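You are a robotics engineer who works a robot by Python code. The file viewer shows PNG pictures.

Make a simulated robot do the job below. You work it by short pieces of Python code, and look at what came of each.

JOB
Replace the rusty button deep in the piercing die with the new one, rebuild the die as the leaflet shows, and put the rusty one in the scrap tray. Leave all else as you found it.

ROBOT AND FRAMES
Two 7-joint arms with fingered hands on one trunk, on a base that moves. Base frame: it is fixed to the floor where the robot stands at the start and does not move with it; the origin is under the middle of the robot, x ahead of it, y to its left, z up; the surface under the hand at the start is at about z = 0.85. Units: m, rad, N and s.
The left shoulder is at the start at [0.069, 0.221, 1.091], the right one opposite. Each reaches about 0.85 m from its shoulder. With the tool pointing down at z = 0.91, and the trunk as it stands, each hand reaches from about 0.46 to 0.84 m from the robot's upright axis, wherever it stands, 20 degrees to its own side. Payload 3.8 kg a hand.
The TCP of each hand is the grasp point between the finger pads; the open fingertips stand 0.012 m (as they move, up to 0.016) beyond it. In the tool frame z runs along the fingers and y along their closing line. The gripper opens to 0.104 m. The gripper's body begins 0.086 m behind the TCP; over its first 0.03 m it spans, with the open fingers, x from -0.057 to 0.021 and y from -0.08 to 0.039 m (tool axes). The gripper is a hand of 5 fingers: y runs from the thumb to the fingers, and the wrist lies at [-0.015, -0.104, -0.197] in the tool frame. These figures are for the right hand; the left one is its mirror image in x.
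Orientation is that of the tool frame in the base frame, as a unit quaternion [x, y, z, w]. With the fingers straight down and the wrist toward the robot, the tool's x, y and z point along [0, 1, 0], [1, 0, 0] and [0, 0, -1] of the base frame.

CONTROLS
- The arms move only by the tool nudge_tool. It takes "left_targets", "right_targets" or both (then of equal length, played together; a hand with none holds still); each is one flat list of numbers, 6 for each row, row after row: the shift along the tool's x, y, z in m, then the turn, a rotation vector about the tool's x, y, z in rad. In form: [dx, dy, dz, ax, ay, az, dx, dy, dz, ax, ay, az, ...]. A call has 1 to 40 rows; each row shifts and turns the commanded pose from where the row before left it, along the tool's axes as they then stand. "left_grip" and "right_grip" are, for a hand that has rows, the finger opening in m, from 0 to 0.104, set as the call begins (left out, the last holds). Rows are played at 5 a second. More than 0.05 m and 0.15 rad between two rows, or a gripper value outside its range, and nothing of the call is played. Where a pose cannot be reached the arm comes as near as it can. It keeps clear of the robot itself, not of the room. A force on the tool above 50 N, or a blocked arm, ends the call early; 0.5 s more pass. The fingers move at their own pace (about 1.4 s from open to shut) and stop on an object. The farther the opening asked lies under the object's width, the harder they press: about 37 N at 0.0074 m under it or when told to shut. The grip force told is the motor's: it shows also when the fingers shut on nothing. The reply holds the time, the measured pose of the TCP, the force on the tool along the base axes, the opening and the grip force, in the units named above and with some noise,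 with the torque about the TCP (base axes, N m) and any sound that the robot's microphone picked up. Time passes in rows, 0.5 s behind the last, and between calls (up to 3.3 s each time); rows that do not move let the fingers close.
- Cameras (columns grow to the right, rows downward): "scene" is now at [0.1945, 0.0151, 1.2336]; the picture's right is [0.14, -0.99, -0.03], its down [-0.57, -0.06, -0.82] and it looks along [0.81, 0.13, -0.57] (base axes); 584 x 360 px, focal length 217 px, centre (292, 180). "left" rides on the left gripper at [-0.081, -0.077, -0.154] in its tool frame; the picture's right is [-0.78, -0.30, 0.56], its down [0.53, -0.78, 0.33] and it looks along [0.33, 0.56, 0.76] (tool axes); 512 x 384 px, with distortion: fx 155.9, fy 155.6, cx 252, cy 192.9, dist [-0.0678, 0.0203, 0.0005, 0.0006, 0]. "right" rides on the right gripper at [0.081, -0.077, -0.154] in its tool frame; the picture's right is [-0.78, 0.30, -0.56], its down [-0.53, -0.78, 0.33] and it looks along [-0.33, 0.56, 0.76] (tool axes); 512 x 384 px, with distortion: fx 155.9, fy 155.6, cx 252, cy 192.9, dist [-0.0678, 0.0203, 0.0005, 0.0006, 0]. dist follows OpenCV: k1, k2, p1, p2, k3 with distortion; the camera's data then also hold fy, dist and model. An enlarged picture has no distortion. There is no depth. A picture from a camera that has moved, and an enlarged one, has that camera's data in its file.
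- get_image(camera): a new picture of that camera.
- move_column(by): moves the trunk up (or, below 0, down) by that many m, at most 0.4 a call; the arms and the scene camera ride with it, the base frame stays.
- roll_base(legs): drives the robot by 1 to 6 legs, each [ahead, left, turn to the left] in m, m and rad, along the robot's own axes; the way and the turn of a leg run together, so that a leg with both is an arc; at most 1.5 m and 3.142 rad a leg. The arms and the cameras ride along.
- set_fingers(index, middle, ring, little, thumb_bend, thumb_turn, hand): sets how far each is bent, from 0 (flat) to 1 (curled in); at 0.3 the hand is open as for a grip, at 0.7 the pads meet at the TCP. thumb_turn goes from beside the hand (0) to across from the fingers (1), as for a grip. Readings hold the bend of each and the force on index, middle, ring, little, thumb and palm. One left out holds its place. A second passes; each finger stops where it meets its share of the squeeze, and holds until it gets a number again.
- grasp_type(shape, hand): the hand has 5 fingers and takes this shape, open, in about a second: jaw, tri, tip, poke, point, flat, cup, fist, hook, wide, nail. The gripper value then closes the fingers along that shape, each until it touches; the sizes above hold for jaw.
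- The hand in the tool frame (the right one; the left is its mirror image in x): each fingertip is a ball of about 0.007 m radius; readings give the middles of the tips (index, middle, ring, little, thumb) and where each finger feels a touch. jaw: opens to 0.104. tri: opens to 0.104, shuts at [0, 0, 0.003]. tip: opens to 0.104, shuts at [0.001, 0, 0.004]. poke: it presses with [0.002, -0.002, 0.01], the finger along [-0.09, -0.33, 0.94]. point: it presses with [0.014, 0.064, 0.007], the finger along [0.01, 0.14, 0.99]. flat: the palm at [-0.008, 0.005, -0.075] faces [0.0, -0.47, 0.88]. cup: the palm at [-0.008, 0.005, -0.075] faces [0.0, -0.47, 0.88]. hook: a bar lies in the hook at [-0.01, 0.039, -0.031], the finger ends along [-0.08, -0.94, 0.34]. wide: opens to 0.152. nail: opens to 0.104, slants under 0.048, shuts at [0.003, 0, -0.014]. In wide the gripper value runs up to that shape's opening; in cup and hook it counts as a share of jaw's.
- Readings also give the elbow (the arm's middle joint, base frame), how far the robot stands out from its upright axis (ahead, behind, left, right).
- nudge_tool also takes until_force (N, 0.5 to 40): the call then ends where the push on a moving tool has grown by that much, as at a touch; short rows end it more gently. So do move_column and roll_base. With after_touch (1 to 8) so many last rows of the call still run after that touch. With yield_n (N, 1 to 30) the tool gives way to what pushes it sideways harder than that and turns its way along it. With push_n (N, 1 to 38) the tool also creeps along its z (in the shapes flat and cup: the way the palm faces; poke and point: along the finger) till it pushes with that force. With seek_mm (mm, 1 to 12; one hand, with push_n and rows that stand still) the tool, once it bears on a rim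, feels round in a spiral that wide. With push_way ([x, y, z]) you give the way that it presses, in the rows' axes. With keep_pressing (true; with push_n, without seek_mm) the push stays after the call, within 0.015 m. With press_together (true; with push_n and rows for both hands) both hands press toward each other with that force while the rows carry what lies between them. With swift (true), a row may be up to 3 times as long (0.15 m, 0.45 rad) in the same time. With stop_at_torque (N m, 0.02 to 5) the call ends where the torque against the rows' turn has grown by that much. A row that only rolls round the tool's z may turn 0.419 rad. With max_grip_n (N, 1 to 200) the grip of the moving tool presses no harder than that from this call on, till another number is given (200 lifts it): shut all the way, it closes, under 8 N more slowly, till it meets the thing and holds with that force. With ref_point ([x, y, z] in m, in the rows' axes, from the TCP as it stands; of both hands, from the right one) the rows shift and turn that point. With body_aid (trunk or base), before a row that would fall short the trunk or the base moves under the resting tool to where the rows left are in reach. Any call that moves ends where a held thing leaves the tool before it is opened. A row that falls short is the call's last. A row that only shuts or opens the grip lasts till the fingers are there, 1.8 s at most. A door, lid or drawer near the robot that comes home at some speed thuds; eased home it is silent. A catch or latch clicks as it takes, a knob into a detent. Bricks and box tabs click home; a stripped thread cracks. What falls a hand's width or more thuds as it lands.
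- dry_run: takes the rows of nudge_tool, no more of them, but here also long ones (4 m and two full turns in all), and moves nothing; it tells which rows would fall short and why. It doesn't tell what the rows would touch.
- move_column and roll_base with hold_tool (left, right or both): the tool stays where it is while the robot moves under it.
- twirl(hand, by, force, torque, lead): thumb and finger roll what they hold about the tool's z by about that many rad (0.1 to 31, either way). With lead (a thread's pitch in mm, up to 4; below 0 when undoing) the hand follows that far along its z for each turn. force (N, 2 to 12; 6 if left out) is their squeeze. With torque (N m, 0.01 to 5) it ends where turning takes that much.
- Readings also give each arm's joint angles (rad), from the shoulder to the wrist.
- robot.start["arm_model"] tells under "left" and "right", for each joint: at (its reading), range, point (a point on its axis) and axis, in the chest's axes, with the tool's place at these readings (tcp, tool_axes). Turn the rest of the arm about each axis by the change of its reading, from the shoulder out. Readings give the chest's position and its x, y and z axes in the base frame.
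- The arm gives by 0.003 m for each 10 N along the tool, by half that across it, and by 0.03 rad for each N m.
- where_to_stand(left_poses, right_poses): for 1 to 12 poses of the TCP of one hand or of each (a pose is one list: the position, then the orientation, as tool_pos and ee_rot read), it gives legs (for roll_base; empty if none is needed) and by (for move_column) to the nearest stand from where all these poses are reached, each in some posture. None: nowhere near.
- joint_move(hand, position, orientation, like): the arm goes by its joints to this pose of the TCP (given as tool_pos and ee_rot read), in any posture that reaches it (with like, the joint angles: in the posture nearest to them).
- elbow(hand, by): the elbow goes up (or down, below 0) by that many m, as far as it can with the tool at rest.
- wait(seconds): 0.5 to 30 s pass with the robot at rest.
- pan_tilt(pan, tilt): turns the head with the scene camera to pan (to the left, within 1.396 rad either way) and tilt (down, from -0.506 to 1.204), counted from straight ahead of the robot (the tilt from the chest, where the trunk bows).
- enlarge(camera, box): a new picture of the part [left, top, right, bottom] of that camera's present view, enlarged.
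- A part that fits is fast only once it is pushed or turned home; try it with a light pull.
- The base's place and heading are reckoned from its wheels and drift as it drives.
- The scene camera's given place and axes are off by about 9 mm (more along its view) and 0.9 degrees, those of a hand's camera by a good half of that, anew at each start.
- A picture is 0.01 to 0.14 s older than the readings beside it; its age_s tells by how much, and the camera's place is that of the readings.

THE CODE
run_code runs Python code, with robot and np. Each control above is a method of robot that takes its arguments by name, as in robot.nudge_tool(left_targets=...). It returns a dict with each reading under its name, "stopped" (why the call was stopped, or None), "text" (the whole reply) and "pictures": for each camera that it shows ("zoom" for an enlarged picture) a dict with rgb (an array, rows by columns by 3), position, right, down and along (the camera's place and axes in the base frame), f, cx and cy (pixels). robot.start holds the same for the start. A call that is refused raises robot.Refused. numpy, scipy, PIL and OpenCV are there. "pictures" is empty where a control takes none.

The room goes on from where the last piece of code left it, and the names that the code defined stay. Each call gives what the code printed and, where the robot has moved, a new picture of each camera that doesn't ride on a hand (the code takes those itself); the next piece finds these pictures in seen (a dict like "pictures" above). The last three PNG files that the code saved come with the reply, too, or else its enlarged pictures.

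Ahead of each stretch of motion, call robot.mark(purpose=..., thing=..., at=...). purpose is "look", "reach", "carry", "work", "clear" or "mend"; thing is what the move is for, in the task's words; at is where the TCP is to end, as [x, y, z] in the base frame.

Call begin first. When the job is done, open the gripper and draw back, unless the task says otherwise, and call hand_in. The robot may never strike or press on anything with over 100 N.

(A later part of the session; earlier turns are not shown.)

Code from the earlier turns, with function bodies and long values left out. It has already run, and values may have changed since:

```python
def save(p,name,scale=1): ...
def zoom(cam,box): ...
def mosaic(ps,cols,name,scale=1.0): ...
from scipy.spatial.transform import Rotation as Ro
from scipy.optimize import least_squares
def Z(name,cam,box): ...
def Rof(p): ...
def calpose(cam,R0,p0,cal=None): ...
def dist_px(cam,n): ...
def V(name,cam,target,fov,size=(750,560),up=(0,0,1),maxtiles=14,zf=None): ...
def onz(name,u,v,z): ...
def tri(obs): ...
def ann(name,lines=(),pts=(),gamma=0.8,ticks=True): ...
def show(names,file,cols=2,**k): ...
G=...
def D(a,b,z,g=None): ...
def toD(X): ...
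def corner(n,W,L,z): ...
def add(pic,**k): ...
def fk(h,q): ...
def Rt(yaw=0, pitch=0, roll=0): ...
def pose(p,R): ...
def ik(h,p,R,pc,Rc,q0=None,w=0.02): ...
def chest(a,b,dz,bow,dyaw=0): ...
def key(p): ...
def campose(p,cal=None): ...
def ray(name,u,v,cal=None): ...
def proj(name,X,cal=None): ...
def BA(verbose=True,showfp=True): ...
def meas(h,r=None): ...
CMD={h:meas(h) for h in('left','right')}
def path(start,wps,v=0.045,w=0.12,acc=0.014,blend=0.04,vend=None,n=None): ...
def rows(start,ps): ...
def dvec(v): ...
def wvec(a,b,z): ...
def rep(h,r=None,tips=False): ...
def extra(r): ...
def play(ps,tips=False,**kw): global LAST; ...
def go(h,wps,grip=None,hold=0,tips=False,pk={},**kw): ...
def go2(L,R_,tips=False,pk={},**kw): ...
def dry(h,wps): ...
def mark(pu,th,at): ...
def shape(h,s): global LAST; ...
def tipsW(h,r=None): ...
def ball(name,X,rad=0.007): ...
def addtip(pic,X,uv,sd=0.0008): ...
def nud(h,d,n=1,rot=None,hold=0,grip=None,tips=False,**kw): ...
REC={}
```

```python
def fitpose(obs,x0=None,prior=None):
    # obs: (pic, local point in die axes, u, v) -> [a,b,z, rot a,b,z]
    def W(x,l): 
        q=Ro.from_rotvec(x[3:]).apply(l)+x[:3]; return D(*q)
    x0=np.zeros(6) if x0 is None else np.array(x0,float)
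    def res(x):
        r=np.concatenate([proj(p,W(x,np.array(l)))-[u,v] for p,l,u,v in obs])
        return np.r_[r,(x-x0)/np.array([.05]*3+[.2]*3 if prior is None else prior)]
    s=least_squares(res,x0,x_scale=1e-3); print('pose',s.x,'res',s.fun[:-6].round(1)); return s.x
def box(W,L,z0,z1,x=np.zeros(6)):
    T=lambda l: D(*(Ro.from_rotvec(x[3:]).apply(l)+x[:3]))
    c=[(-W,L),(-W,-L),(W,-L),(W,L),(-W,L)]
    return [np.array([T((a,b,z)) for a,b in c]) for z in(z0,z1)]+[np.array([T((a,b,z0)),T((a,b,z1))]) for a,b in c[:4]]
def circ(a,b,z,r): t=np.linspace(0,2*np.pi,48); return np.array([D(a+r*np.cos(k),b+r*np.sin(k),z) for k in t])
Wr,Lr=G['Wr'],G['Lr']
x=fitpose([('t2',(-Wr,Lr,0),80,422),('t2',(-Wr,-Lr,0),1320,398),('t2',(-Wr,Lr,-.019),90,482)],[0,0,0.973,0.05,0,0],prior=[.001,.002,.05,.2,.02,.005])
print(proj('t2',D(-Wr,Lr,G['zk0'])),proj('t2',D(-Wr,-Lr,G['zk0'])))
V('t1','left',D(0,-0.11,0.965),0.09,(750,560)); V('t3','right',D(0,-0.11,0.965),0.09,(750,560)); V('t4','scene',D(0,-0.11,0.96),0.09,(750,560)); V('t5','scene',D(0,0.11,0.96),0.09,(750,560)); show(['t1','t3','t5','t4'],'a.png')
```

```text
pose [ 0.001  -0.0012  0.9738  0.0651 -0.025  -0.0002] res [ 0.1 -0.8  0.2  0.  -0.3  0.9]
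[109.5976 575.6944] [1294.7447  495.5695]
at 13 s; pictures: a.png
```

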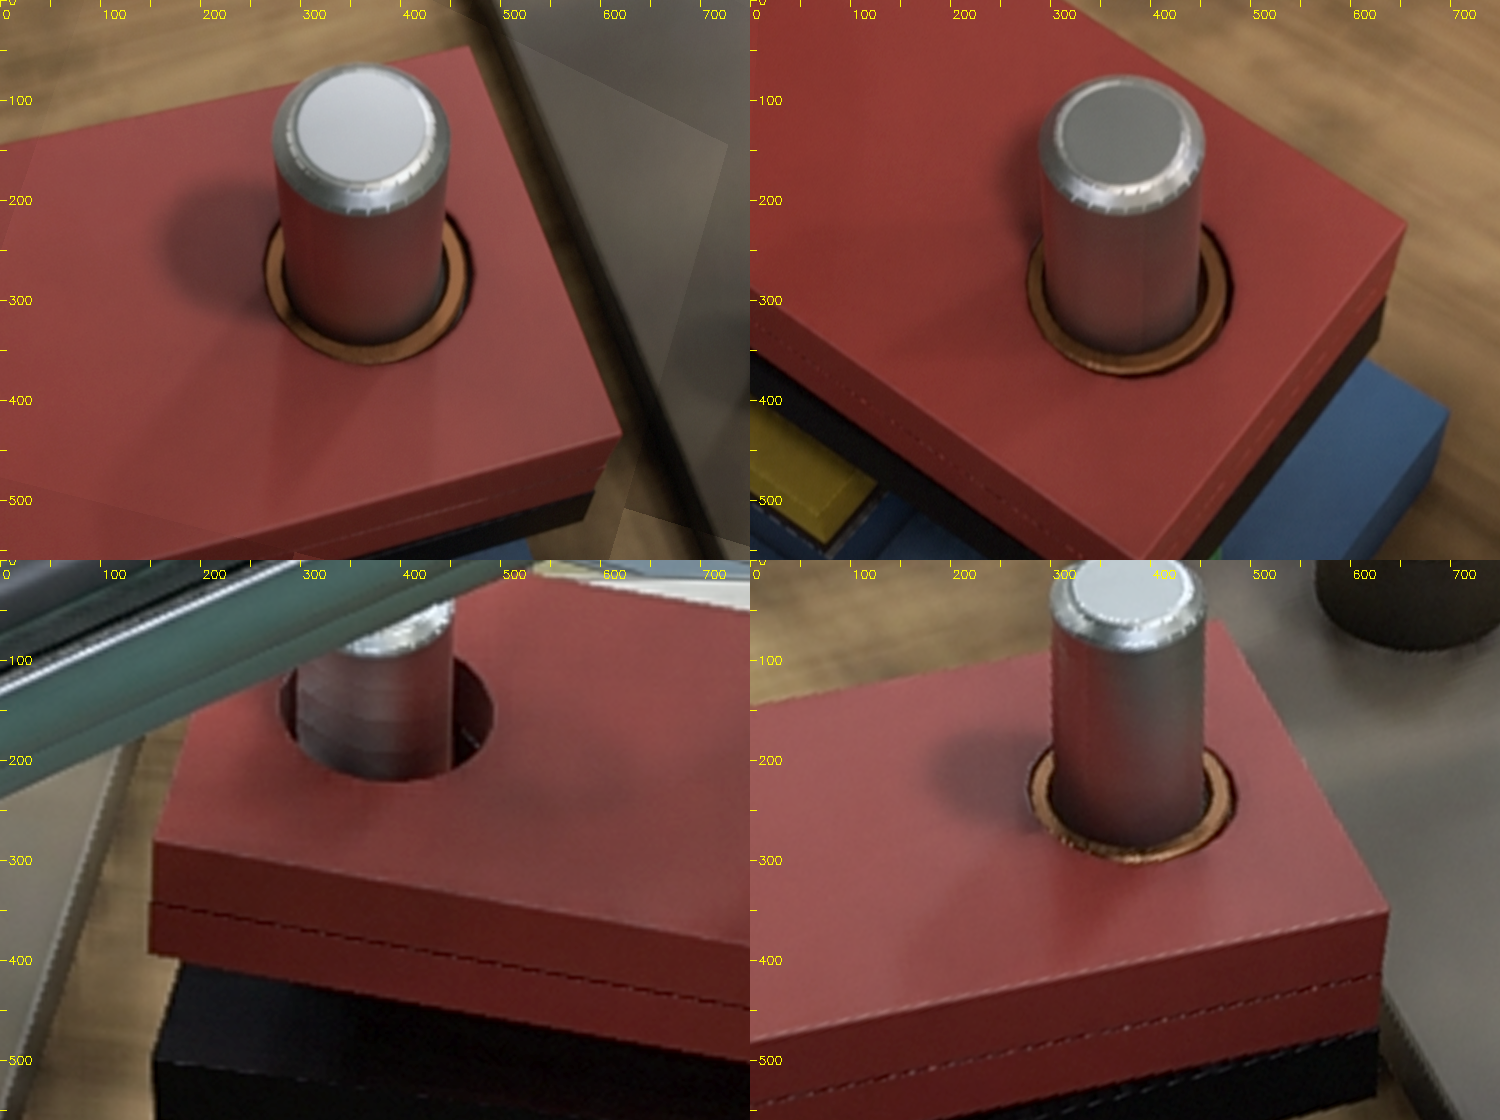

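```python
mark('mend','top plate',CMD['left'][0])
r=nud('left',(-0.0007,0,0.0),3,rot=(-0.05,0,0),hold=2,tips=True)
V('t2','scene',D(0,0,0.965),0.31,(1400,600),maxtiles=5); show(['t2'],'a.png',1)
```

```text
left t 14.4 D [ 0.0017 -0.0012  0.9688] rot [-0.044 -0.002 -0.002] cmd-err [ 0.2 -0.9 -3.2] F [ -1.6   1.5 -12.7] T [ 0.07 -0.05 -0.01] w 0.0405 gf 29.9 [14.3, 13.8, 0.0, 0.1, 29.2, 0.0] stop: None
   tips [[-0.0079, 0.0293, 0.0039], [0.0098, 0.0289, 0.004], [0.025, -0.0052, -0.0668], [0.0374, -0.0058, -0.0709], [0.0003, -0.0366, 0.0029]] bend [0.53, 0.53, 1.0, 1.0, 0.55, 1.0] q [1.115, 0.258, -1.028, 1.642, 0.473, -1.59, 1.031] elbow [-0.2623  0.2917  1.0605]
   > left_mean force: [-1.23, 0.58, -13.03]
   > left_touch: [[-0.0086, 0.0246, 0.0039], [0.0101, 0.0251, 0.0041], -, -, [0.0008, -0.0309, 0.0029]]
   > right_mean force: [-0.13, 0.33, 0.41]
   > left joints allow a turn about the tool's z of: [2.269, -1.745]
at 14 s; pictures: scene, a.png
```

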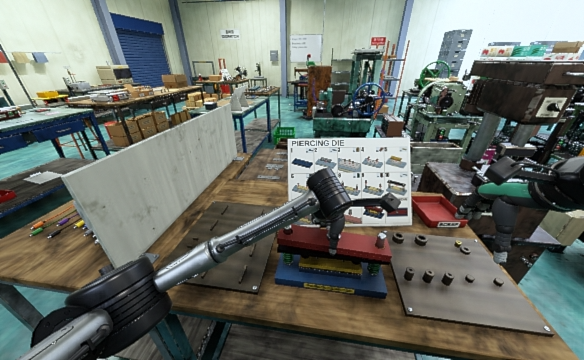

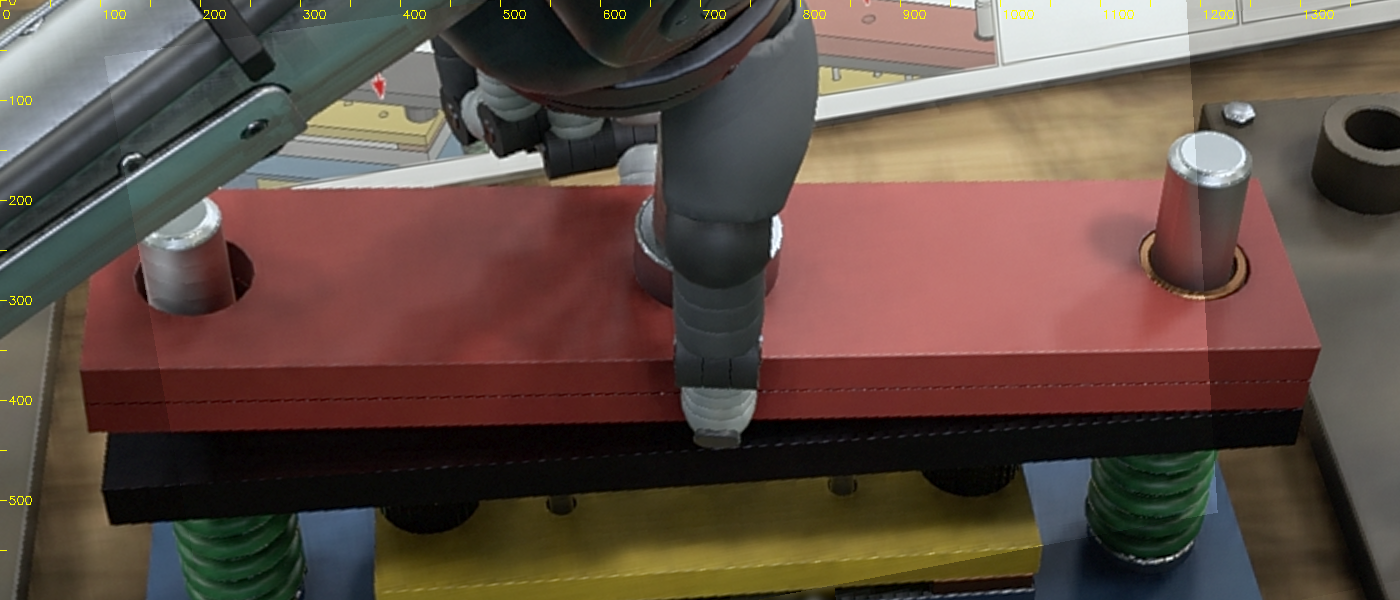

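```python
mark('mend','top plate',CMD['left'][0]+[0,0,-0.003])
r=nud('left',(-0.0003,0.0003,-0.003),3,rot=(-0.03,0,0),hold=3)
V('t2','scene',D(0,0,0.965),0.31,(1400,600),maxtiles=5); show(['t2'],'a.png',1)
```

```text
left t 16.6 D [-0.      0.      0.9686] rot [-0.076 -0.006 -0.002] cmd-err [-1.2  0.  -0.4] F [-0.1 -1.6 -8.9] T [-0.02 -0.02  0.02] w 0.0405 gf 30.0 [15.4, 14.6, 0.1, 0.1, 29.6, 0.0] stop: None
   > left_mean force: [0.0, -0.23, -9.66]
   > left_touch: [[-0.008, 0.0255, 0.004], [0.0105, 0.0243, 0.0042], -, -, [0.0, -0.0318, 0.0022]]
   > right_mean force: [0.07, -0.14, 0.1]
   > left joints allow a turn about the tool's z of: [2.269, -1.745]
at 17 s; pictures: scene, a.png
```

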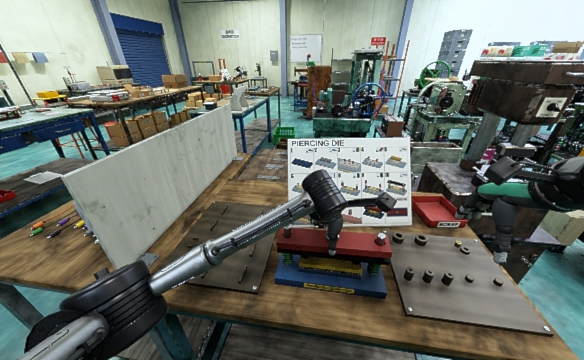

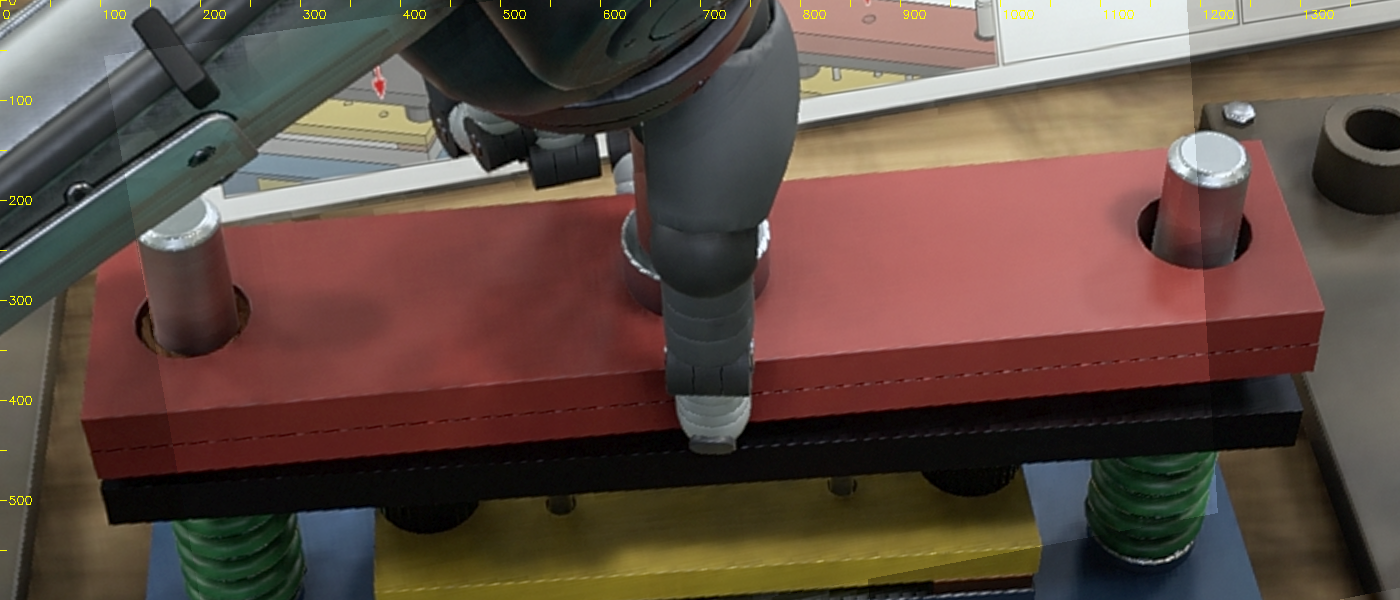

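```python
x=fitpose([('t2',(-Wr,Lr,0),81,419),('t2',(-Wr,-Lr,0),1324,311),('t2',(-Wr,Lr,-.019),98,479),('t2',(-Wr,-Lr,-.019),1314,371),('t2',(Wr,-Lr,0),1261,141)],[0,0,0.973,0.0,0,0],prior=[.001,.002,.05,.2,.02,.005])
mark('carry','top plate',D(0,0,0.985))
p,R=CMD['left']; R2=Ro.from_rotvec(wvec(-x[3],0,0)).as_matrix()@R
go('left',[(p+[0,0,0.002],R2),(p+[0,0,0.017],R2)],hold=2,pk=dict(v=0.003,w=0.015,acc=0.003,blend=0.002))
V('t2','scene',D(0,0,0.975),0.31,(1400,600),maxtiles=5); show(['t2'],'a.png',1)
```

```text
pose [-0.0002  0.0006  0.9733 -0.0341 -0.0076 -0.0015] res [-0.5 -0.1  1.1 -0.8  0.7  0.1 -1.1  0.9 -0.2 -0.1]
left t 19.0 D [ 0.0001 -0.0021  0.99  ] rot [-0.049 -0.009 -0.002] cmd-err [-1.1 -2.1  4. ] F [-2.1 -1.5 -0.4] T [-0.01 -0.08 -0.03] w 0.0207 gf 29.6 [9.9, 10.0, 0.1, 0.0, 21.1, 0.1] stop: None
   > left_mean force: [-1.95, 0.44, -9.19]
   > left_touch: [[-0.0053, 0.0082, 0.0019], [0.007, 0.01, 0.0022], -, -, [-0.0016, -0.0133, 0.0006]]
   > right_mean force: [-0.04, -0.07, 0.12]
   > left joints allow a turn about the tool's z of: [2.269, -1.745]
at 19 s; pictures: scene, a.png
```

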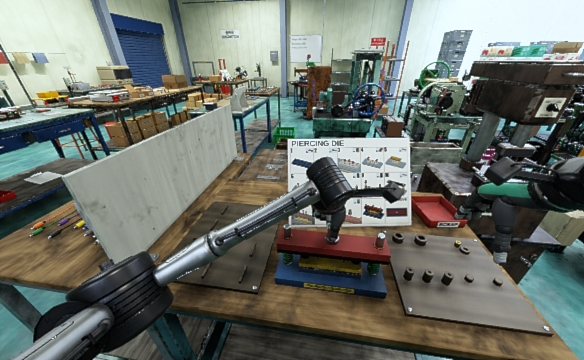

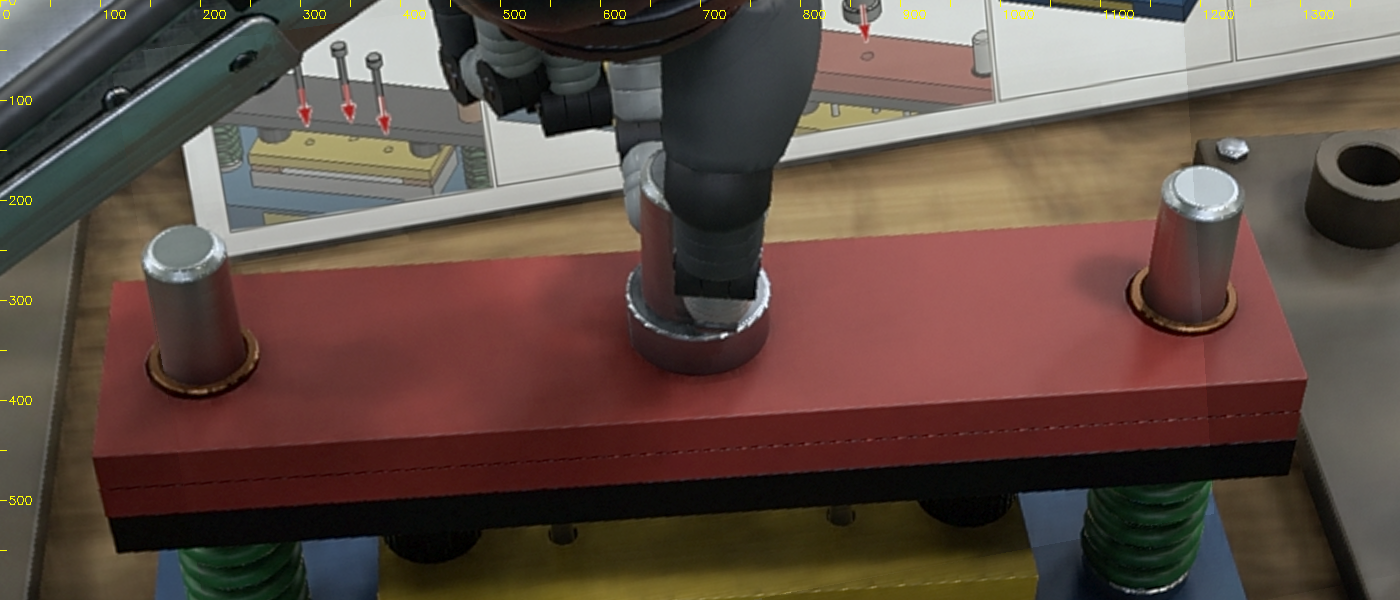

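```python
x=fitpose([('t2',(-Wr,Lr,0),93,458),('t2',(-Wr,-Lr,0),1307,379),('t2',(Wr,Lr,0),112,283)],[0,0,0.9644,0.0,0,0],prior=[.001,.002,.05,.2,.02,.005])
mark('mend','shank on the top plate',CMD['left'][0]+[0,0,0.004])
r=nud('left',(0,0,0.004),3,hold=3,tips=True)
V('t1','left',D(0,0,0.975),0.12,(750,560)); V('t2','scene',D(0,0,0.975),0.12,(750,560)); V('t3','right',D(0,0,0.975),0.12,(750,560)); V('t4','scene',D(0,0,0.975),0.31,(750,560)); show(['t1','t2','t3','t4'],'a.png')
```

```text
pose [0.001  0.0003 0.9649 0.0034 0.0037 0.0042] res [-0.8  0.2  0.3  0.1  0.6 -0.2]
left t 20.4 D [ 0.0001 -0.0012  0.9917] rot [-0.043 -0.008 -0.001] cmd-err [-1.1 -1.2  1.7] F [-0.5 -2.  -2.4] T [ 0.   -0.18  0.04] w 0.0178 gf 30.1 [11.1, 13.8, 0.1, 0.0, 23.9, 0.0] stop: None
   tips [[-0.0078, 0.0108, 0.0019], [0.0088, 0.0132, 0.0018], [0.0256, -0.0044, -0.0653], [0.0374, -0.0058, -0.0709], [-0.002, -0.0165, 0.0014]] bend [0.69, 0.67, 1.0, 1.0, 0.6, 1.0] q [1.143, 0.25, -1.004, 1.656, 0.489, -1.632, 1.021] elbow [-0.2565  0.2929  1.0706]
   > left_mean force: [-1.08, -2.54, -2.36]
   > left_touch: [[-0.0058, 0.0075, 0.0023], [0.0056, 0.0095, 0.0037], -, -, [-0.0009, -0.0136, 0.0004]]
   > right_mean force: [-0.25, 0.2, 0.05]
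   > left joints allow a turn about the tool's z of: [2.269, -1.745]
at 20 s; pictures: scene, a.png
```

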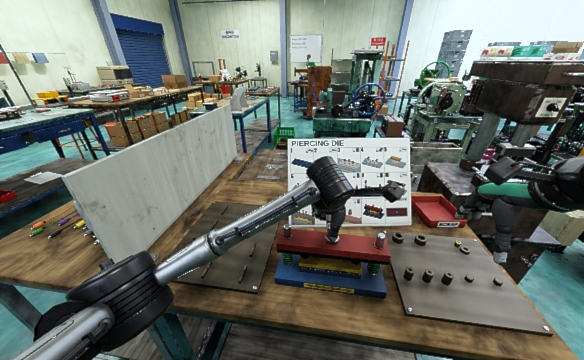

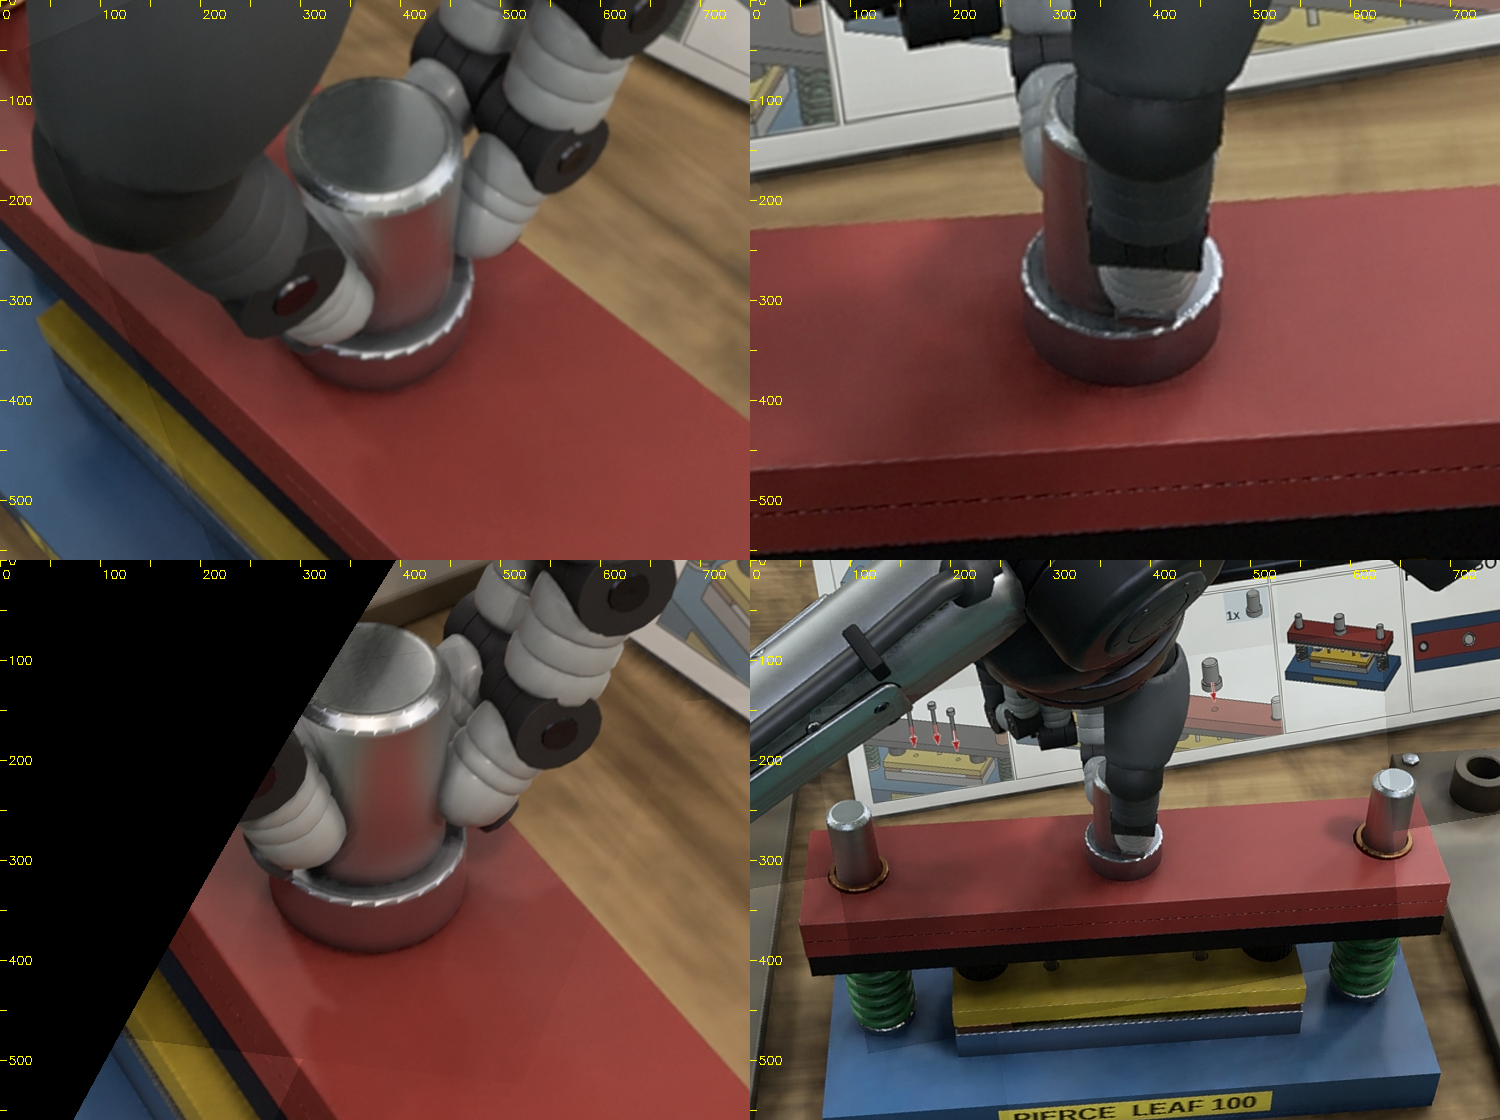

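```python
print(toD(tri([('t1',372,131),('t3',372,113)])[0]), toD(onz('t1',372,131,1.0114)))
mark('mend','shank on the top plate',CMD['left'][0]+[0,0,0.004])
r=nud('left',(0,0,0.004),3,hold=3,tips=True)
V('t1','left',D(0,0,0.975),0.12,(750,560)); V('t2','scene',D(0,0,0.975),0.12,(750,560)); V('t3','right',D(0,0,0.975),0.12,(750,560)); V('t4','scene',D(0,0,0.975),0.31,(750,560)); show(['t1','t2','t3','t4'],'a.png')
```

```text
[0.0015 0.0025 1.0083] [0.0003 0.0009 1.0114]
left t 21.7 D [-0.0004 -0.0017  0.9926] rot [-0.042 -0.004  0.002] cmd-err [-1.6 -1.7 -1.4] F [ 1.2 -2.2 -7.1] T [ 0.02 -0.13  0.01] w 0.017 gf 30.0 [11.4, 13.2, 0.0, 0.0, 21.9, 0.1] stop: None
   tips [[-0.0082, 0.0119, 0.0019], [0.0091, 0.0126, 0.0028], [0.0256, -0.0044, -0.0653], [0.0374, -0.0058, -0.0709], [-0.0015, -0.0161, 0.0014]] bend [0.68, 0.66, 1.0, 1.0, 0.6, 1.0] q [1.145, 0.248, -1.0, 1.658, 0.492, -1.639, 1.019] elbow [-0.2565  0.2929  1.0706]
   > left_mean force: [0.03, -2.59, -7.97]
   > left_touch: [[-0.0062, 0.0079, 0.0021], [0.0075, 0.0102, 0.0032], -, -, [-0.0003, -0.0128, 0.0013]]
   > right_mean force: [0.1, -0.03, -0.15]
   > left joints allow a turn about the tool's z of: [2.269, -1.745]
at 22 s; pictures: scene, a.png
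```

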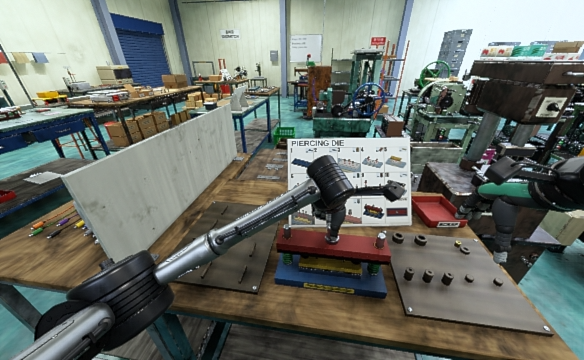

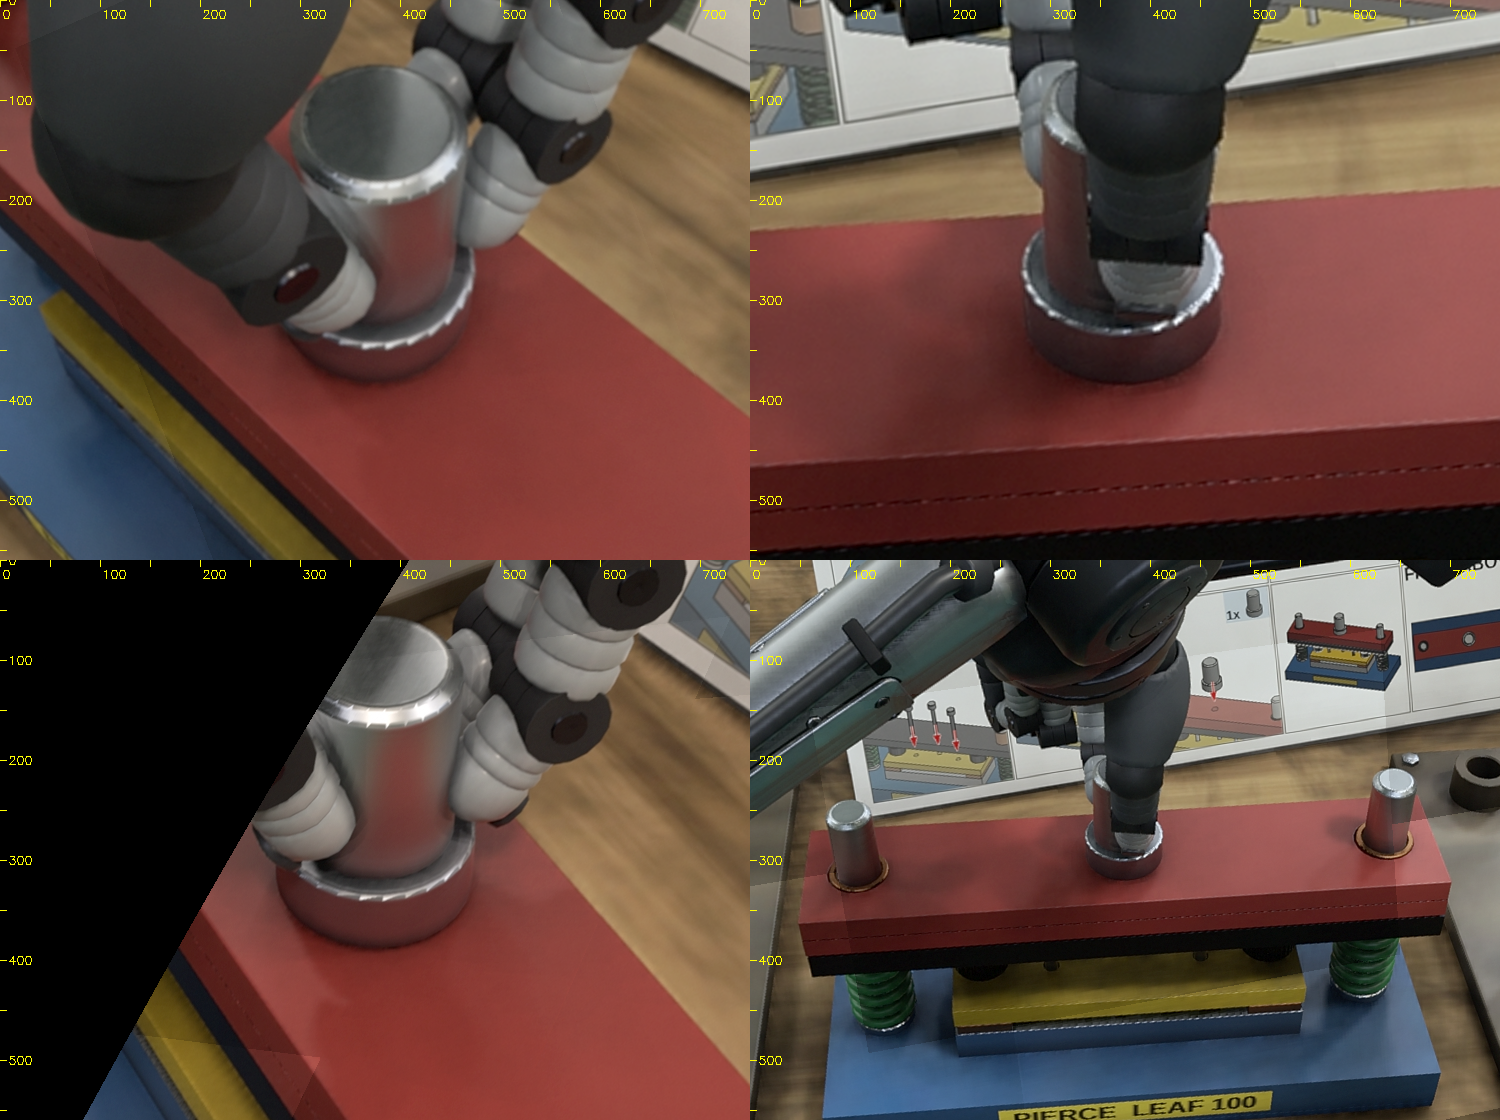

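```python
mark('carry','top plate, by its shank',CMD['left'][0]+[0,0,0.002])
r=nud('left',(0,-0.001,0.002),3,rot=(0.03,-0.035,0),hold=3,tips=True)
V('t1','left',D(0,0,0.975),0.12,(750,560)); V('t4','scene',D(0,0,0.975),0.31,(1400,560),maxtiles=5); show(['t1','t4'],'a.png',1)
```

```text
left t 23.4 D [-0.0009 -0.0005  0.995 ] rot [-0.016 -0.035 -0.001] cmd-err [-2.1  0.5 -1. ] F [ 0.4  0.7 -9.6] T [ 0.01 -0.03  0.13] w 0.0143 gf 30.0 [15.4, 21.6, 0.0, 0.0, 24.3, 0.0] stop: None
   tips [[-0.0091, 0.0123, 0.0029], [0.0075, 0.0126, 0.0028], [0.0256, -0.0044, -0.0653], [0.0374, -0.0058, -0.0709], [-0.0028, -0.0155, 0.0022]] bend [0.67, 0.66, 1.0, 1.0, 0.61, 1.0] q [1.154, 0.248, -1.021, 1.67, 0.461, -1.649, 1.026] elbow [-0.2544  0.2928  1.0704]
   > left_mean force: [-0.29, -1.66, -8.85]
   > left_touch: [[-0.0071, 0.0094, 0.0032], [0.0051, 0.0092, 0.004], -, -, [-0.002, -0.0138, 0.0015]]
   > right_mean force: [0.12, -0.05, 0.1]
   > left joints allow a turn about the tool's z of: [2.269, -1.745]
at 23 s; pictures: scene, a.png
```

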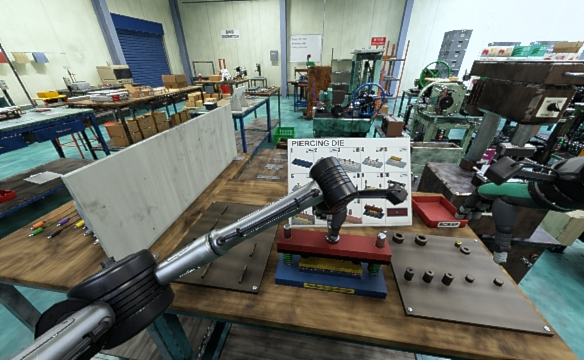

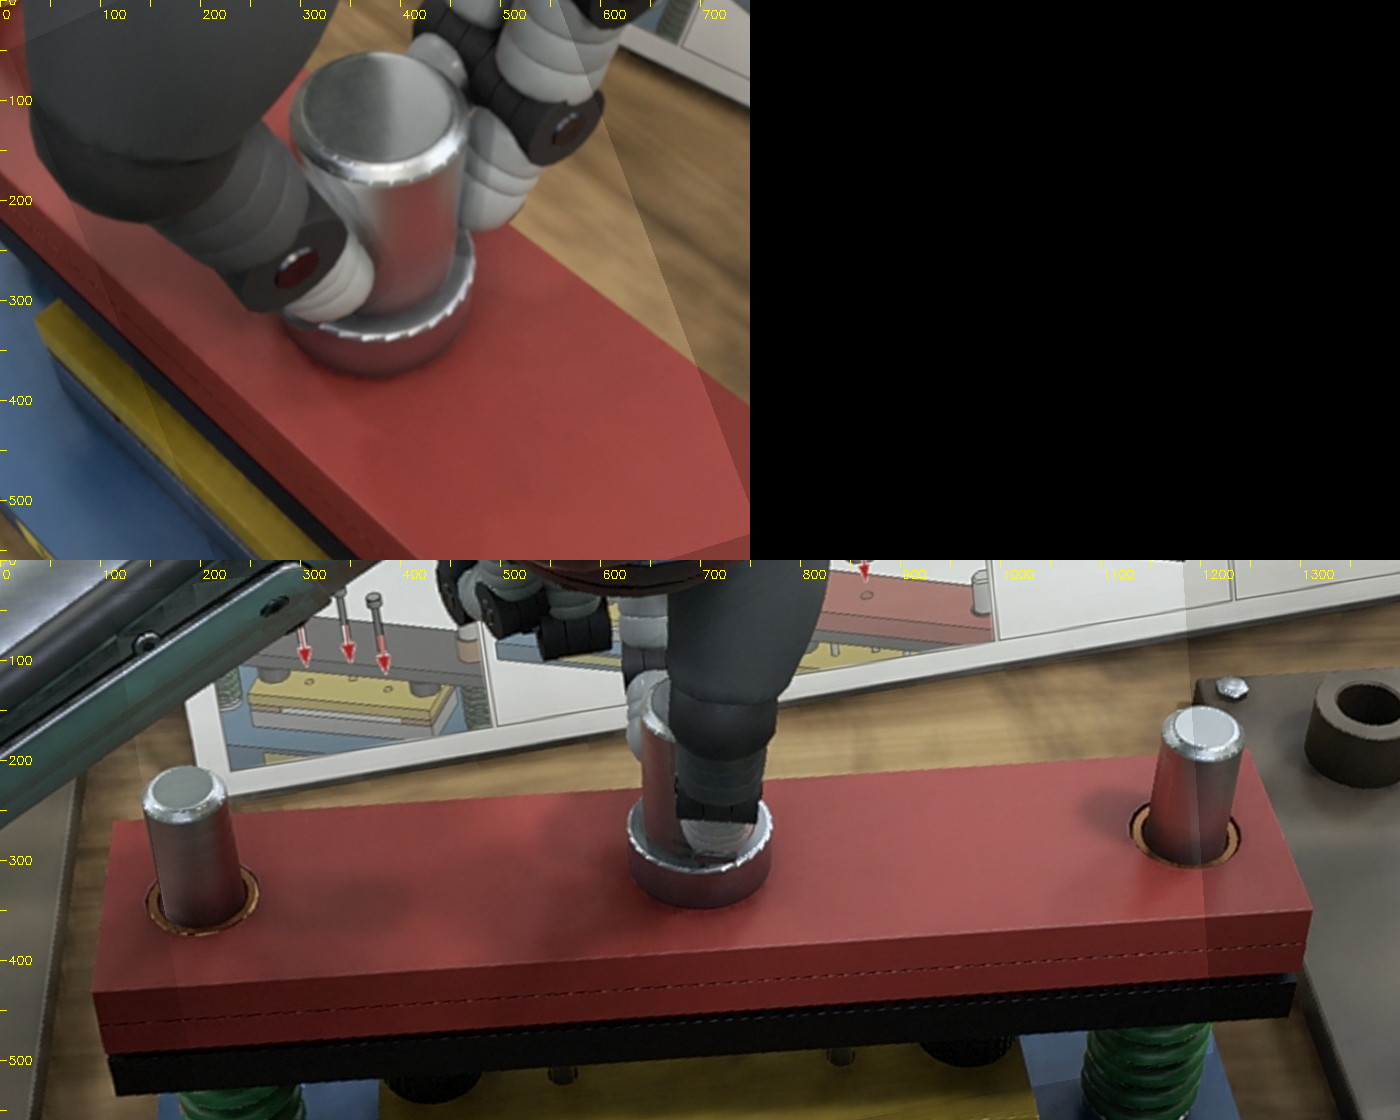

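```python
mark('carry','top plate, by its shank',CMD['left'][0]+[0,0,0.006])
r=nud('left',(0,-0.0003,0.006),4,rot=(0.005,-0.005,0.04),hold=2,tips=True,until_force=4)
V('t1','left',D(0,0,0.985),0.12,(750,560)); V('t4','scene',D(0,0,0.975),0.31,(1400,560),maxtiles=5); show(['t1','t4'],'a.png',1)
```

```text
left t 24.8 D [-0.0001 -0.0022  1.0003] rot [-0.012 -0.043  0.035] cmd-err [-1.3 -0.9 -1.7] F [-1.1  2.2 -9.5] T [ 0.03 -0.02  0.05] w 0.0143 gf 30.4 [14.6, 21.9, 0.0, 0.1, 24.6, 0.0] stop: None
   tips [[-0.0091, 0.0123, 0.0029], [0.0071, 0.0132, 0.0029], [0.0256, -0.0044, -0.0653], [0.0374, -0.0058, -0.0709], [-0.0026, -0.0163, 0.0024]] bend [0.67, 0.66, 1.0, 1.0, 0.61, 1.0] q [1.166, 0.229, -1.023, 1.662, 0.442, -1.681, 1.054] elbow [-0.2539  0.2852  1.0748]
   > left_mean force: [0.19, 1.37, -9.36]
   > left_touch: [[-0.006, 0.0095, 0.0028], [0.0051, 0.0102, 0.0041], -, -, [-0.0021, -0.0138, 0.0022]]
   > right_mean force: [-0.28, -0.25, 0.06]
   > left joints allow a turn about the tool's z of: [2.443, -1.745]
at 25 s; pictures: scene, a.png
```

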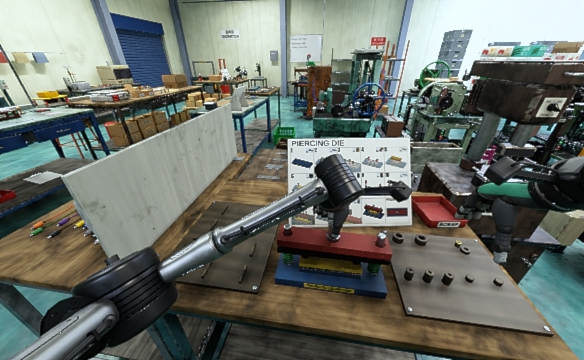

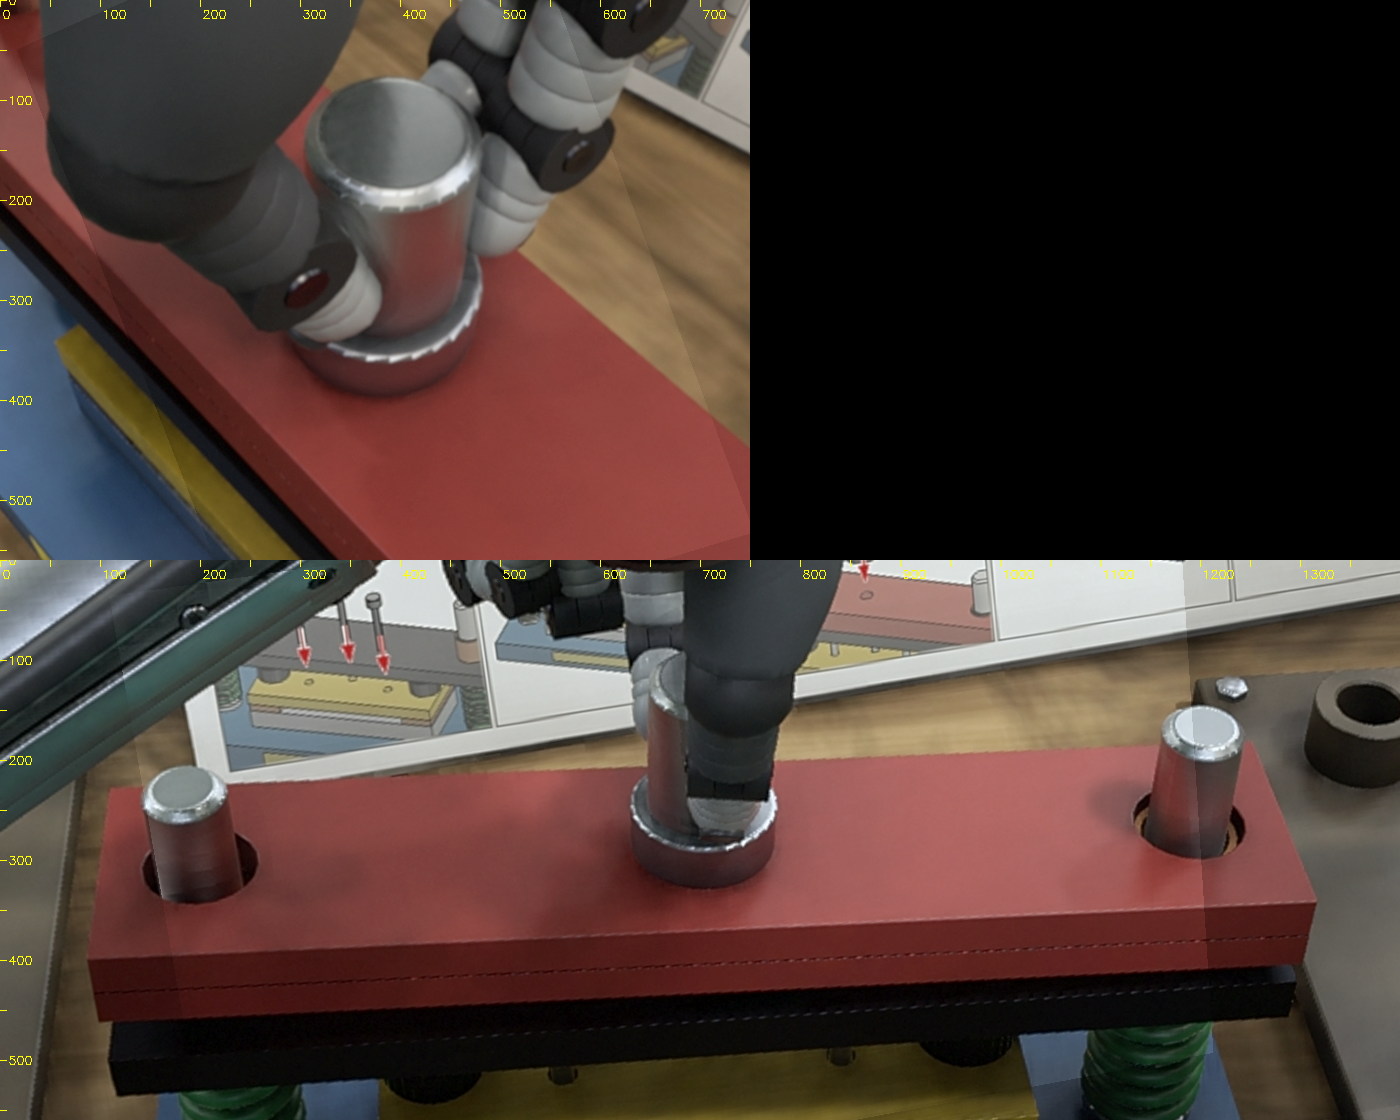

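```python
mark('carry','top plate, by its shank',CMD['left'][0]+[0,0,0.022])
p,R=CMD['left']; R2=Ro.from_rotvec(wvec(-0.015,0,0.02)).as_matrix()@R; p2=p+wvec(0,0.0007,0.002)
go('left',[(p2,R2),(p2+[0,0,0.02],R2)],hold=2,tips=True,pk=dict(v=0.003,w=0.015,acc=0.003,blend=0.002),until_force=4)
V('t1','left',D(0,0,1.0),0.12,(750,560)); V('t4','scene',D(0,0,0.985),0.31,(1400,560),maxtiles=5); show(['t1','t4'],'a.png',1)
```

```text
left t 27.2 D [-0.0001 -0.0008  1.0232] rot [-0.024 -0.042  0.052] cmd-err [-1.3 -0.2 -0.8] F [-0.2 -0.9 -8.7] T [-0.06 -0.02 -0.02] w 0.0154 gf 29.7 [11.3, 10.6, 0.0, 0.0, 21.8, 0.0] stop: None
   tips [[-0.0076, 0.0107, 0.0024], [0.0143, 0.0108, 0.0022], [0.0256, -0.0044, -0.0653], [0.0374, -0.0058, -0.0709], [0.0016, -0.0152, 0.0021]] bend [0.68, 0.68, 1.0, 1.0, 0.62, 1.0] q [1.196, 0.213, -0.993, 1.66, 0.459, -1.723, 1.054] elbow [-0.2472  0.2791  1.0802]
   > left_mean force: [0.0, 0.44, -8.77]
   > left_touch: [[-0.0061, 0.0081, 0.0031], [0.0128, 0.008, 0.0014], -, -, [0.0015, -0.0131, 0.002]]
   > right_mean force: [-0.43, 0.16, 0.39]
   > left joints allow a turn about the tool's z of: [2.443, -1.745]
at 27 s; pictures: scene, a.png
```

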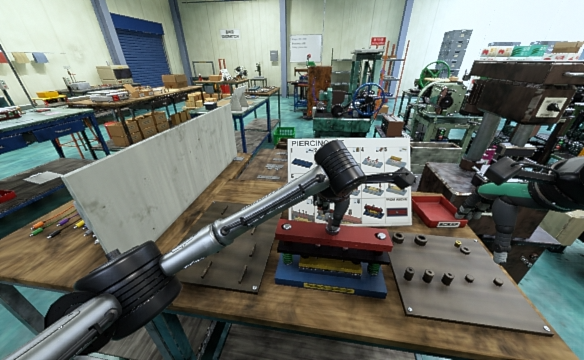

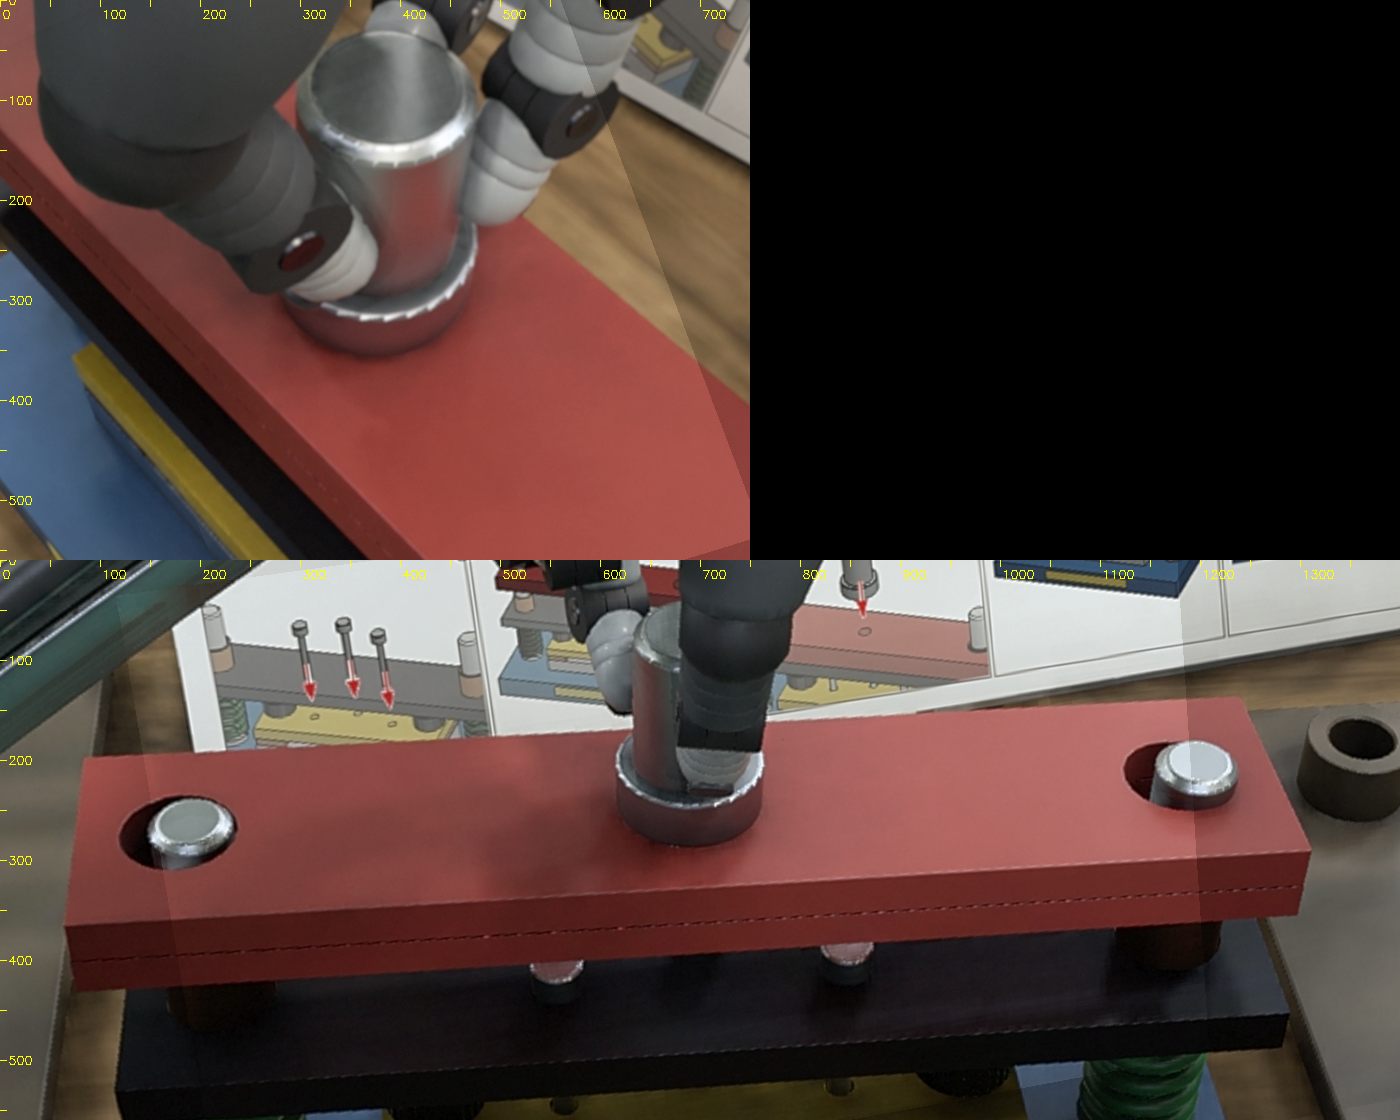

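```python
x=fitpose([('t4',(-Wr,Lr,0),65,366),('t4',(-Wr,-Lr,0),1311,291),('t4',(Wr,Lr,0),85,198),('t4',(Wr,-Lr,0),1241,137),('t4',(-Wr,Lr,-.019),77,431),('t4',(-Wr,-Lr,-.019),1298,354)],[0,0,0.995,0.0,0,0],prior=[.002,.004,.05,.2,.05,.02])
LAST=robot.wait(seconds=2); rep('left',tips=True); extra(LAST)
V('t1','left',D(0,0,1.0),0.12,(750,560)); V('t4','scene',D(0,0,0.985),0.31,(1400,560),maxtiles=5); show(['t1','t4'],'a.png',1)
```

```text
pose [0.001  0.0022 0.9951 0.0221 0.036  0.0207] res [-0.8 -1.   1.2 -0.8  0.4  0.  -0.2 -0.9  0.7  1.  -1.2  1.7]
left t 29.2 D [ 0.     -0.0008  1.0231] rot [-0.022 -0.041  0.055] cmd-err [-1.2 -0.2 -0.9] F [ 0.1  0.8 -8.6] T [-0.04 -0.03 -0.01] w 0.0143 gf 29.9 [18.4, 21.8, 0.0, 0.0, 23.9, 0.0] stop: None
   tips [[-0.0076, 0.0107, 0.0024], [0.0073, 0.0122, 0.0024], [0.0256, -0.0044, -0.0653], [0.0374, -0.0058, -0.0709], [-0.0006, -0.0157, 0.0019]] bend [0.68, 0.66, 1.0, 1.0, 0.61, 1.0] q [1.196, 0.213, -0.993, 1.66, 0.457, -1.723, 1.056] elbow [-0.2472  0.2791  1.0802]
   > left_mean force: [-0.02, -0.03, -8.97]
   > left_touch: [[-0.0058, 0.0084, 0.0025], [0.0061, 0.01, 0.0026], -, -, [0.0009, -0.0148, 0.0013]]
   > right_mean force: [0.03, -0.05, 0.02]
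at 29 s; pictures: scene, a.png
```

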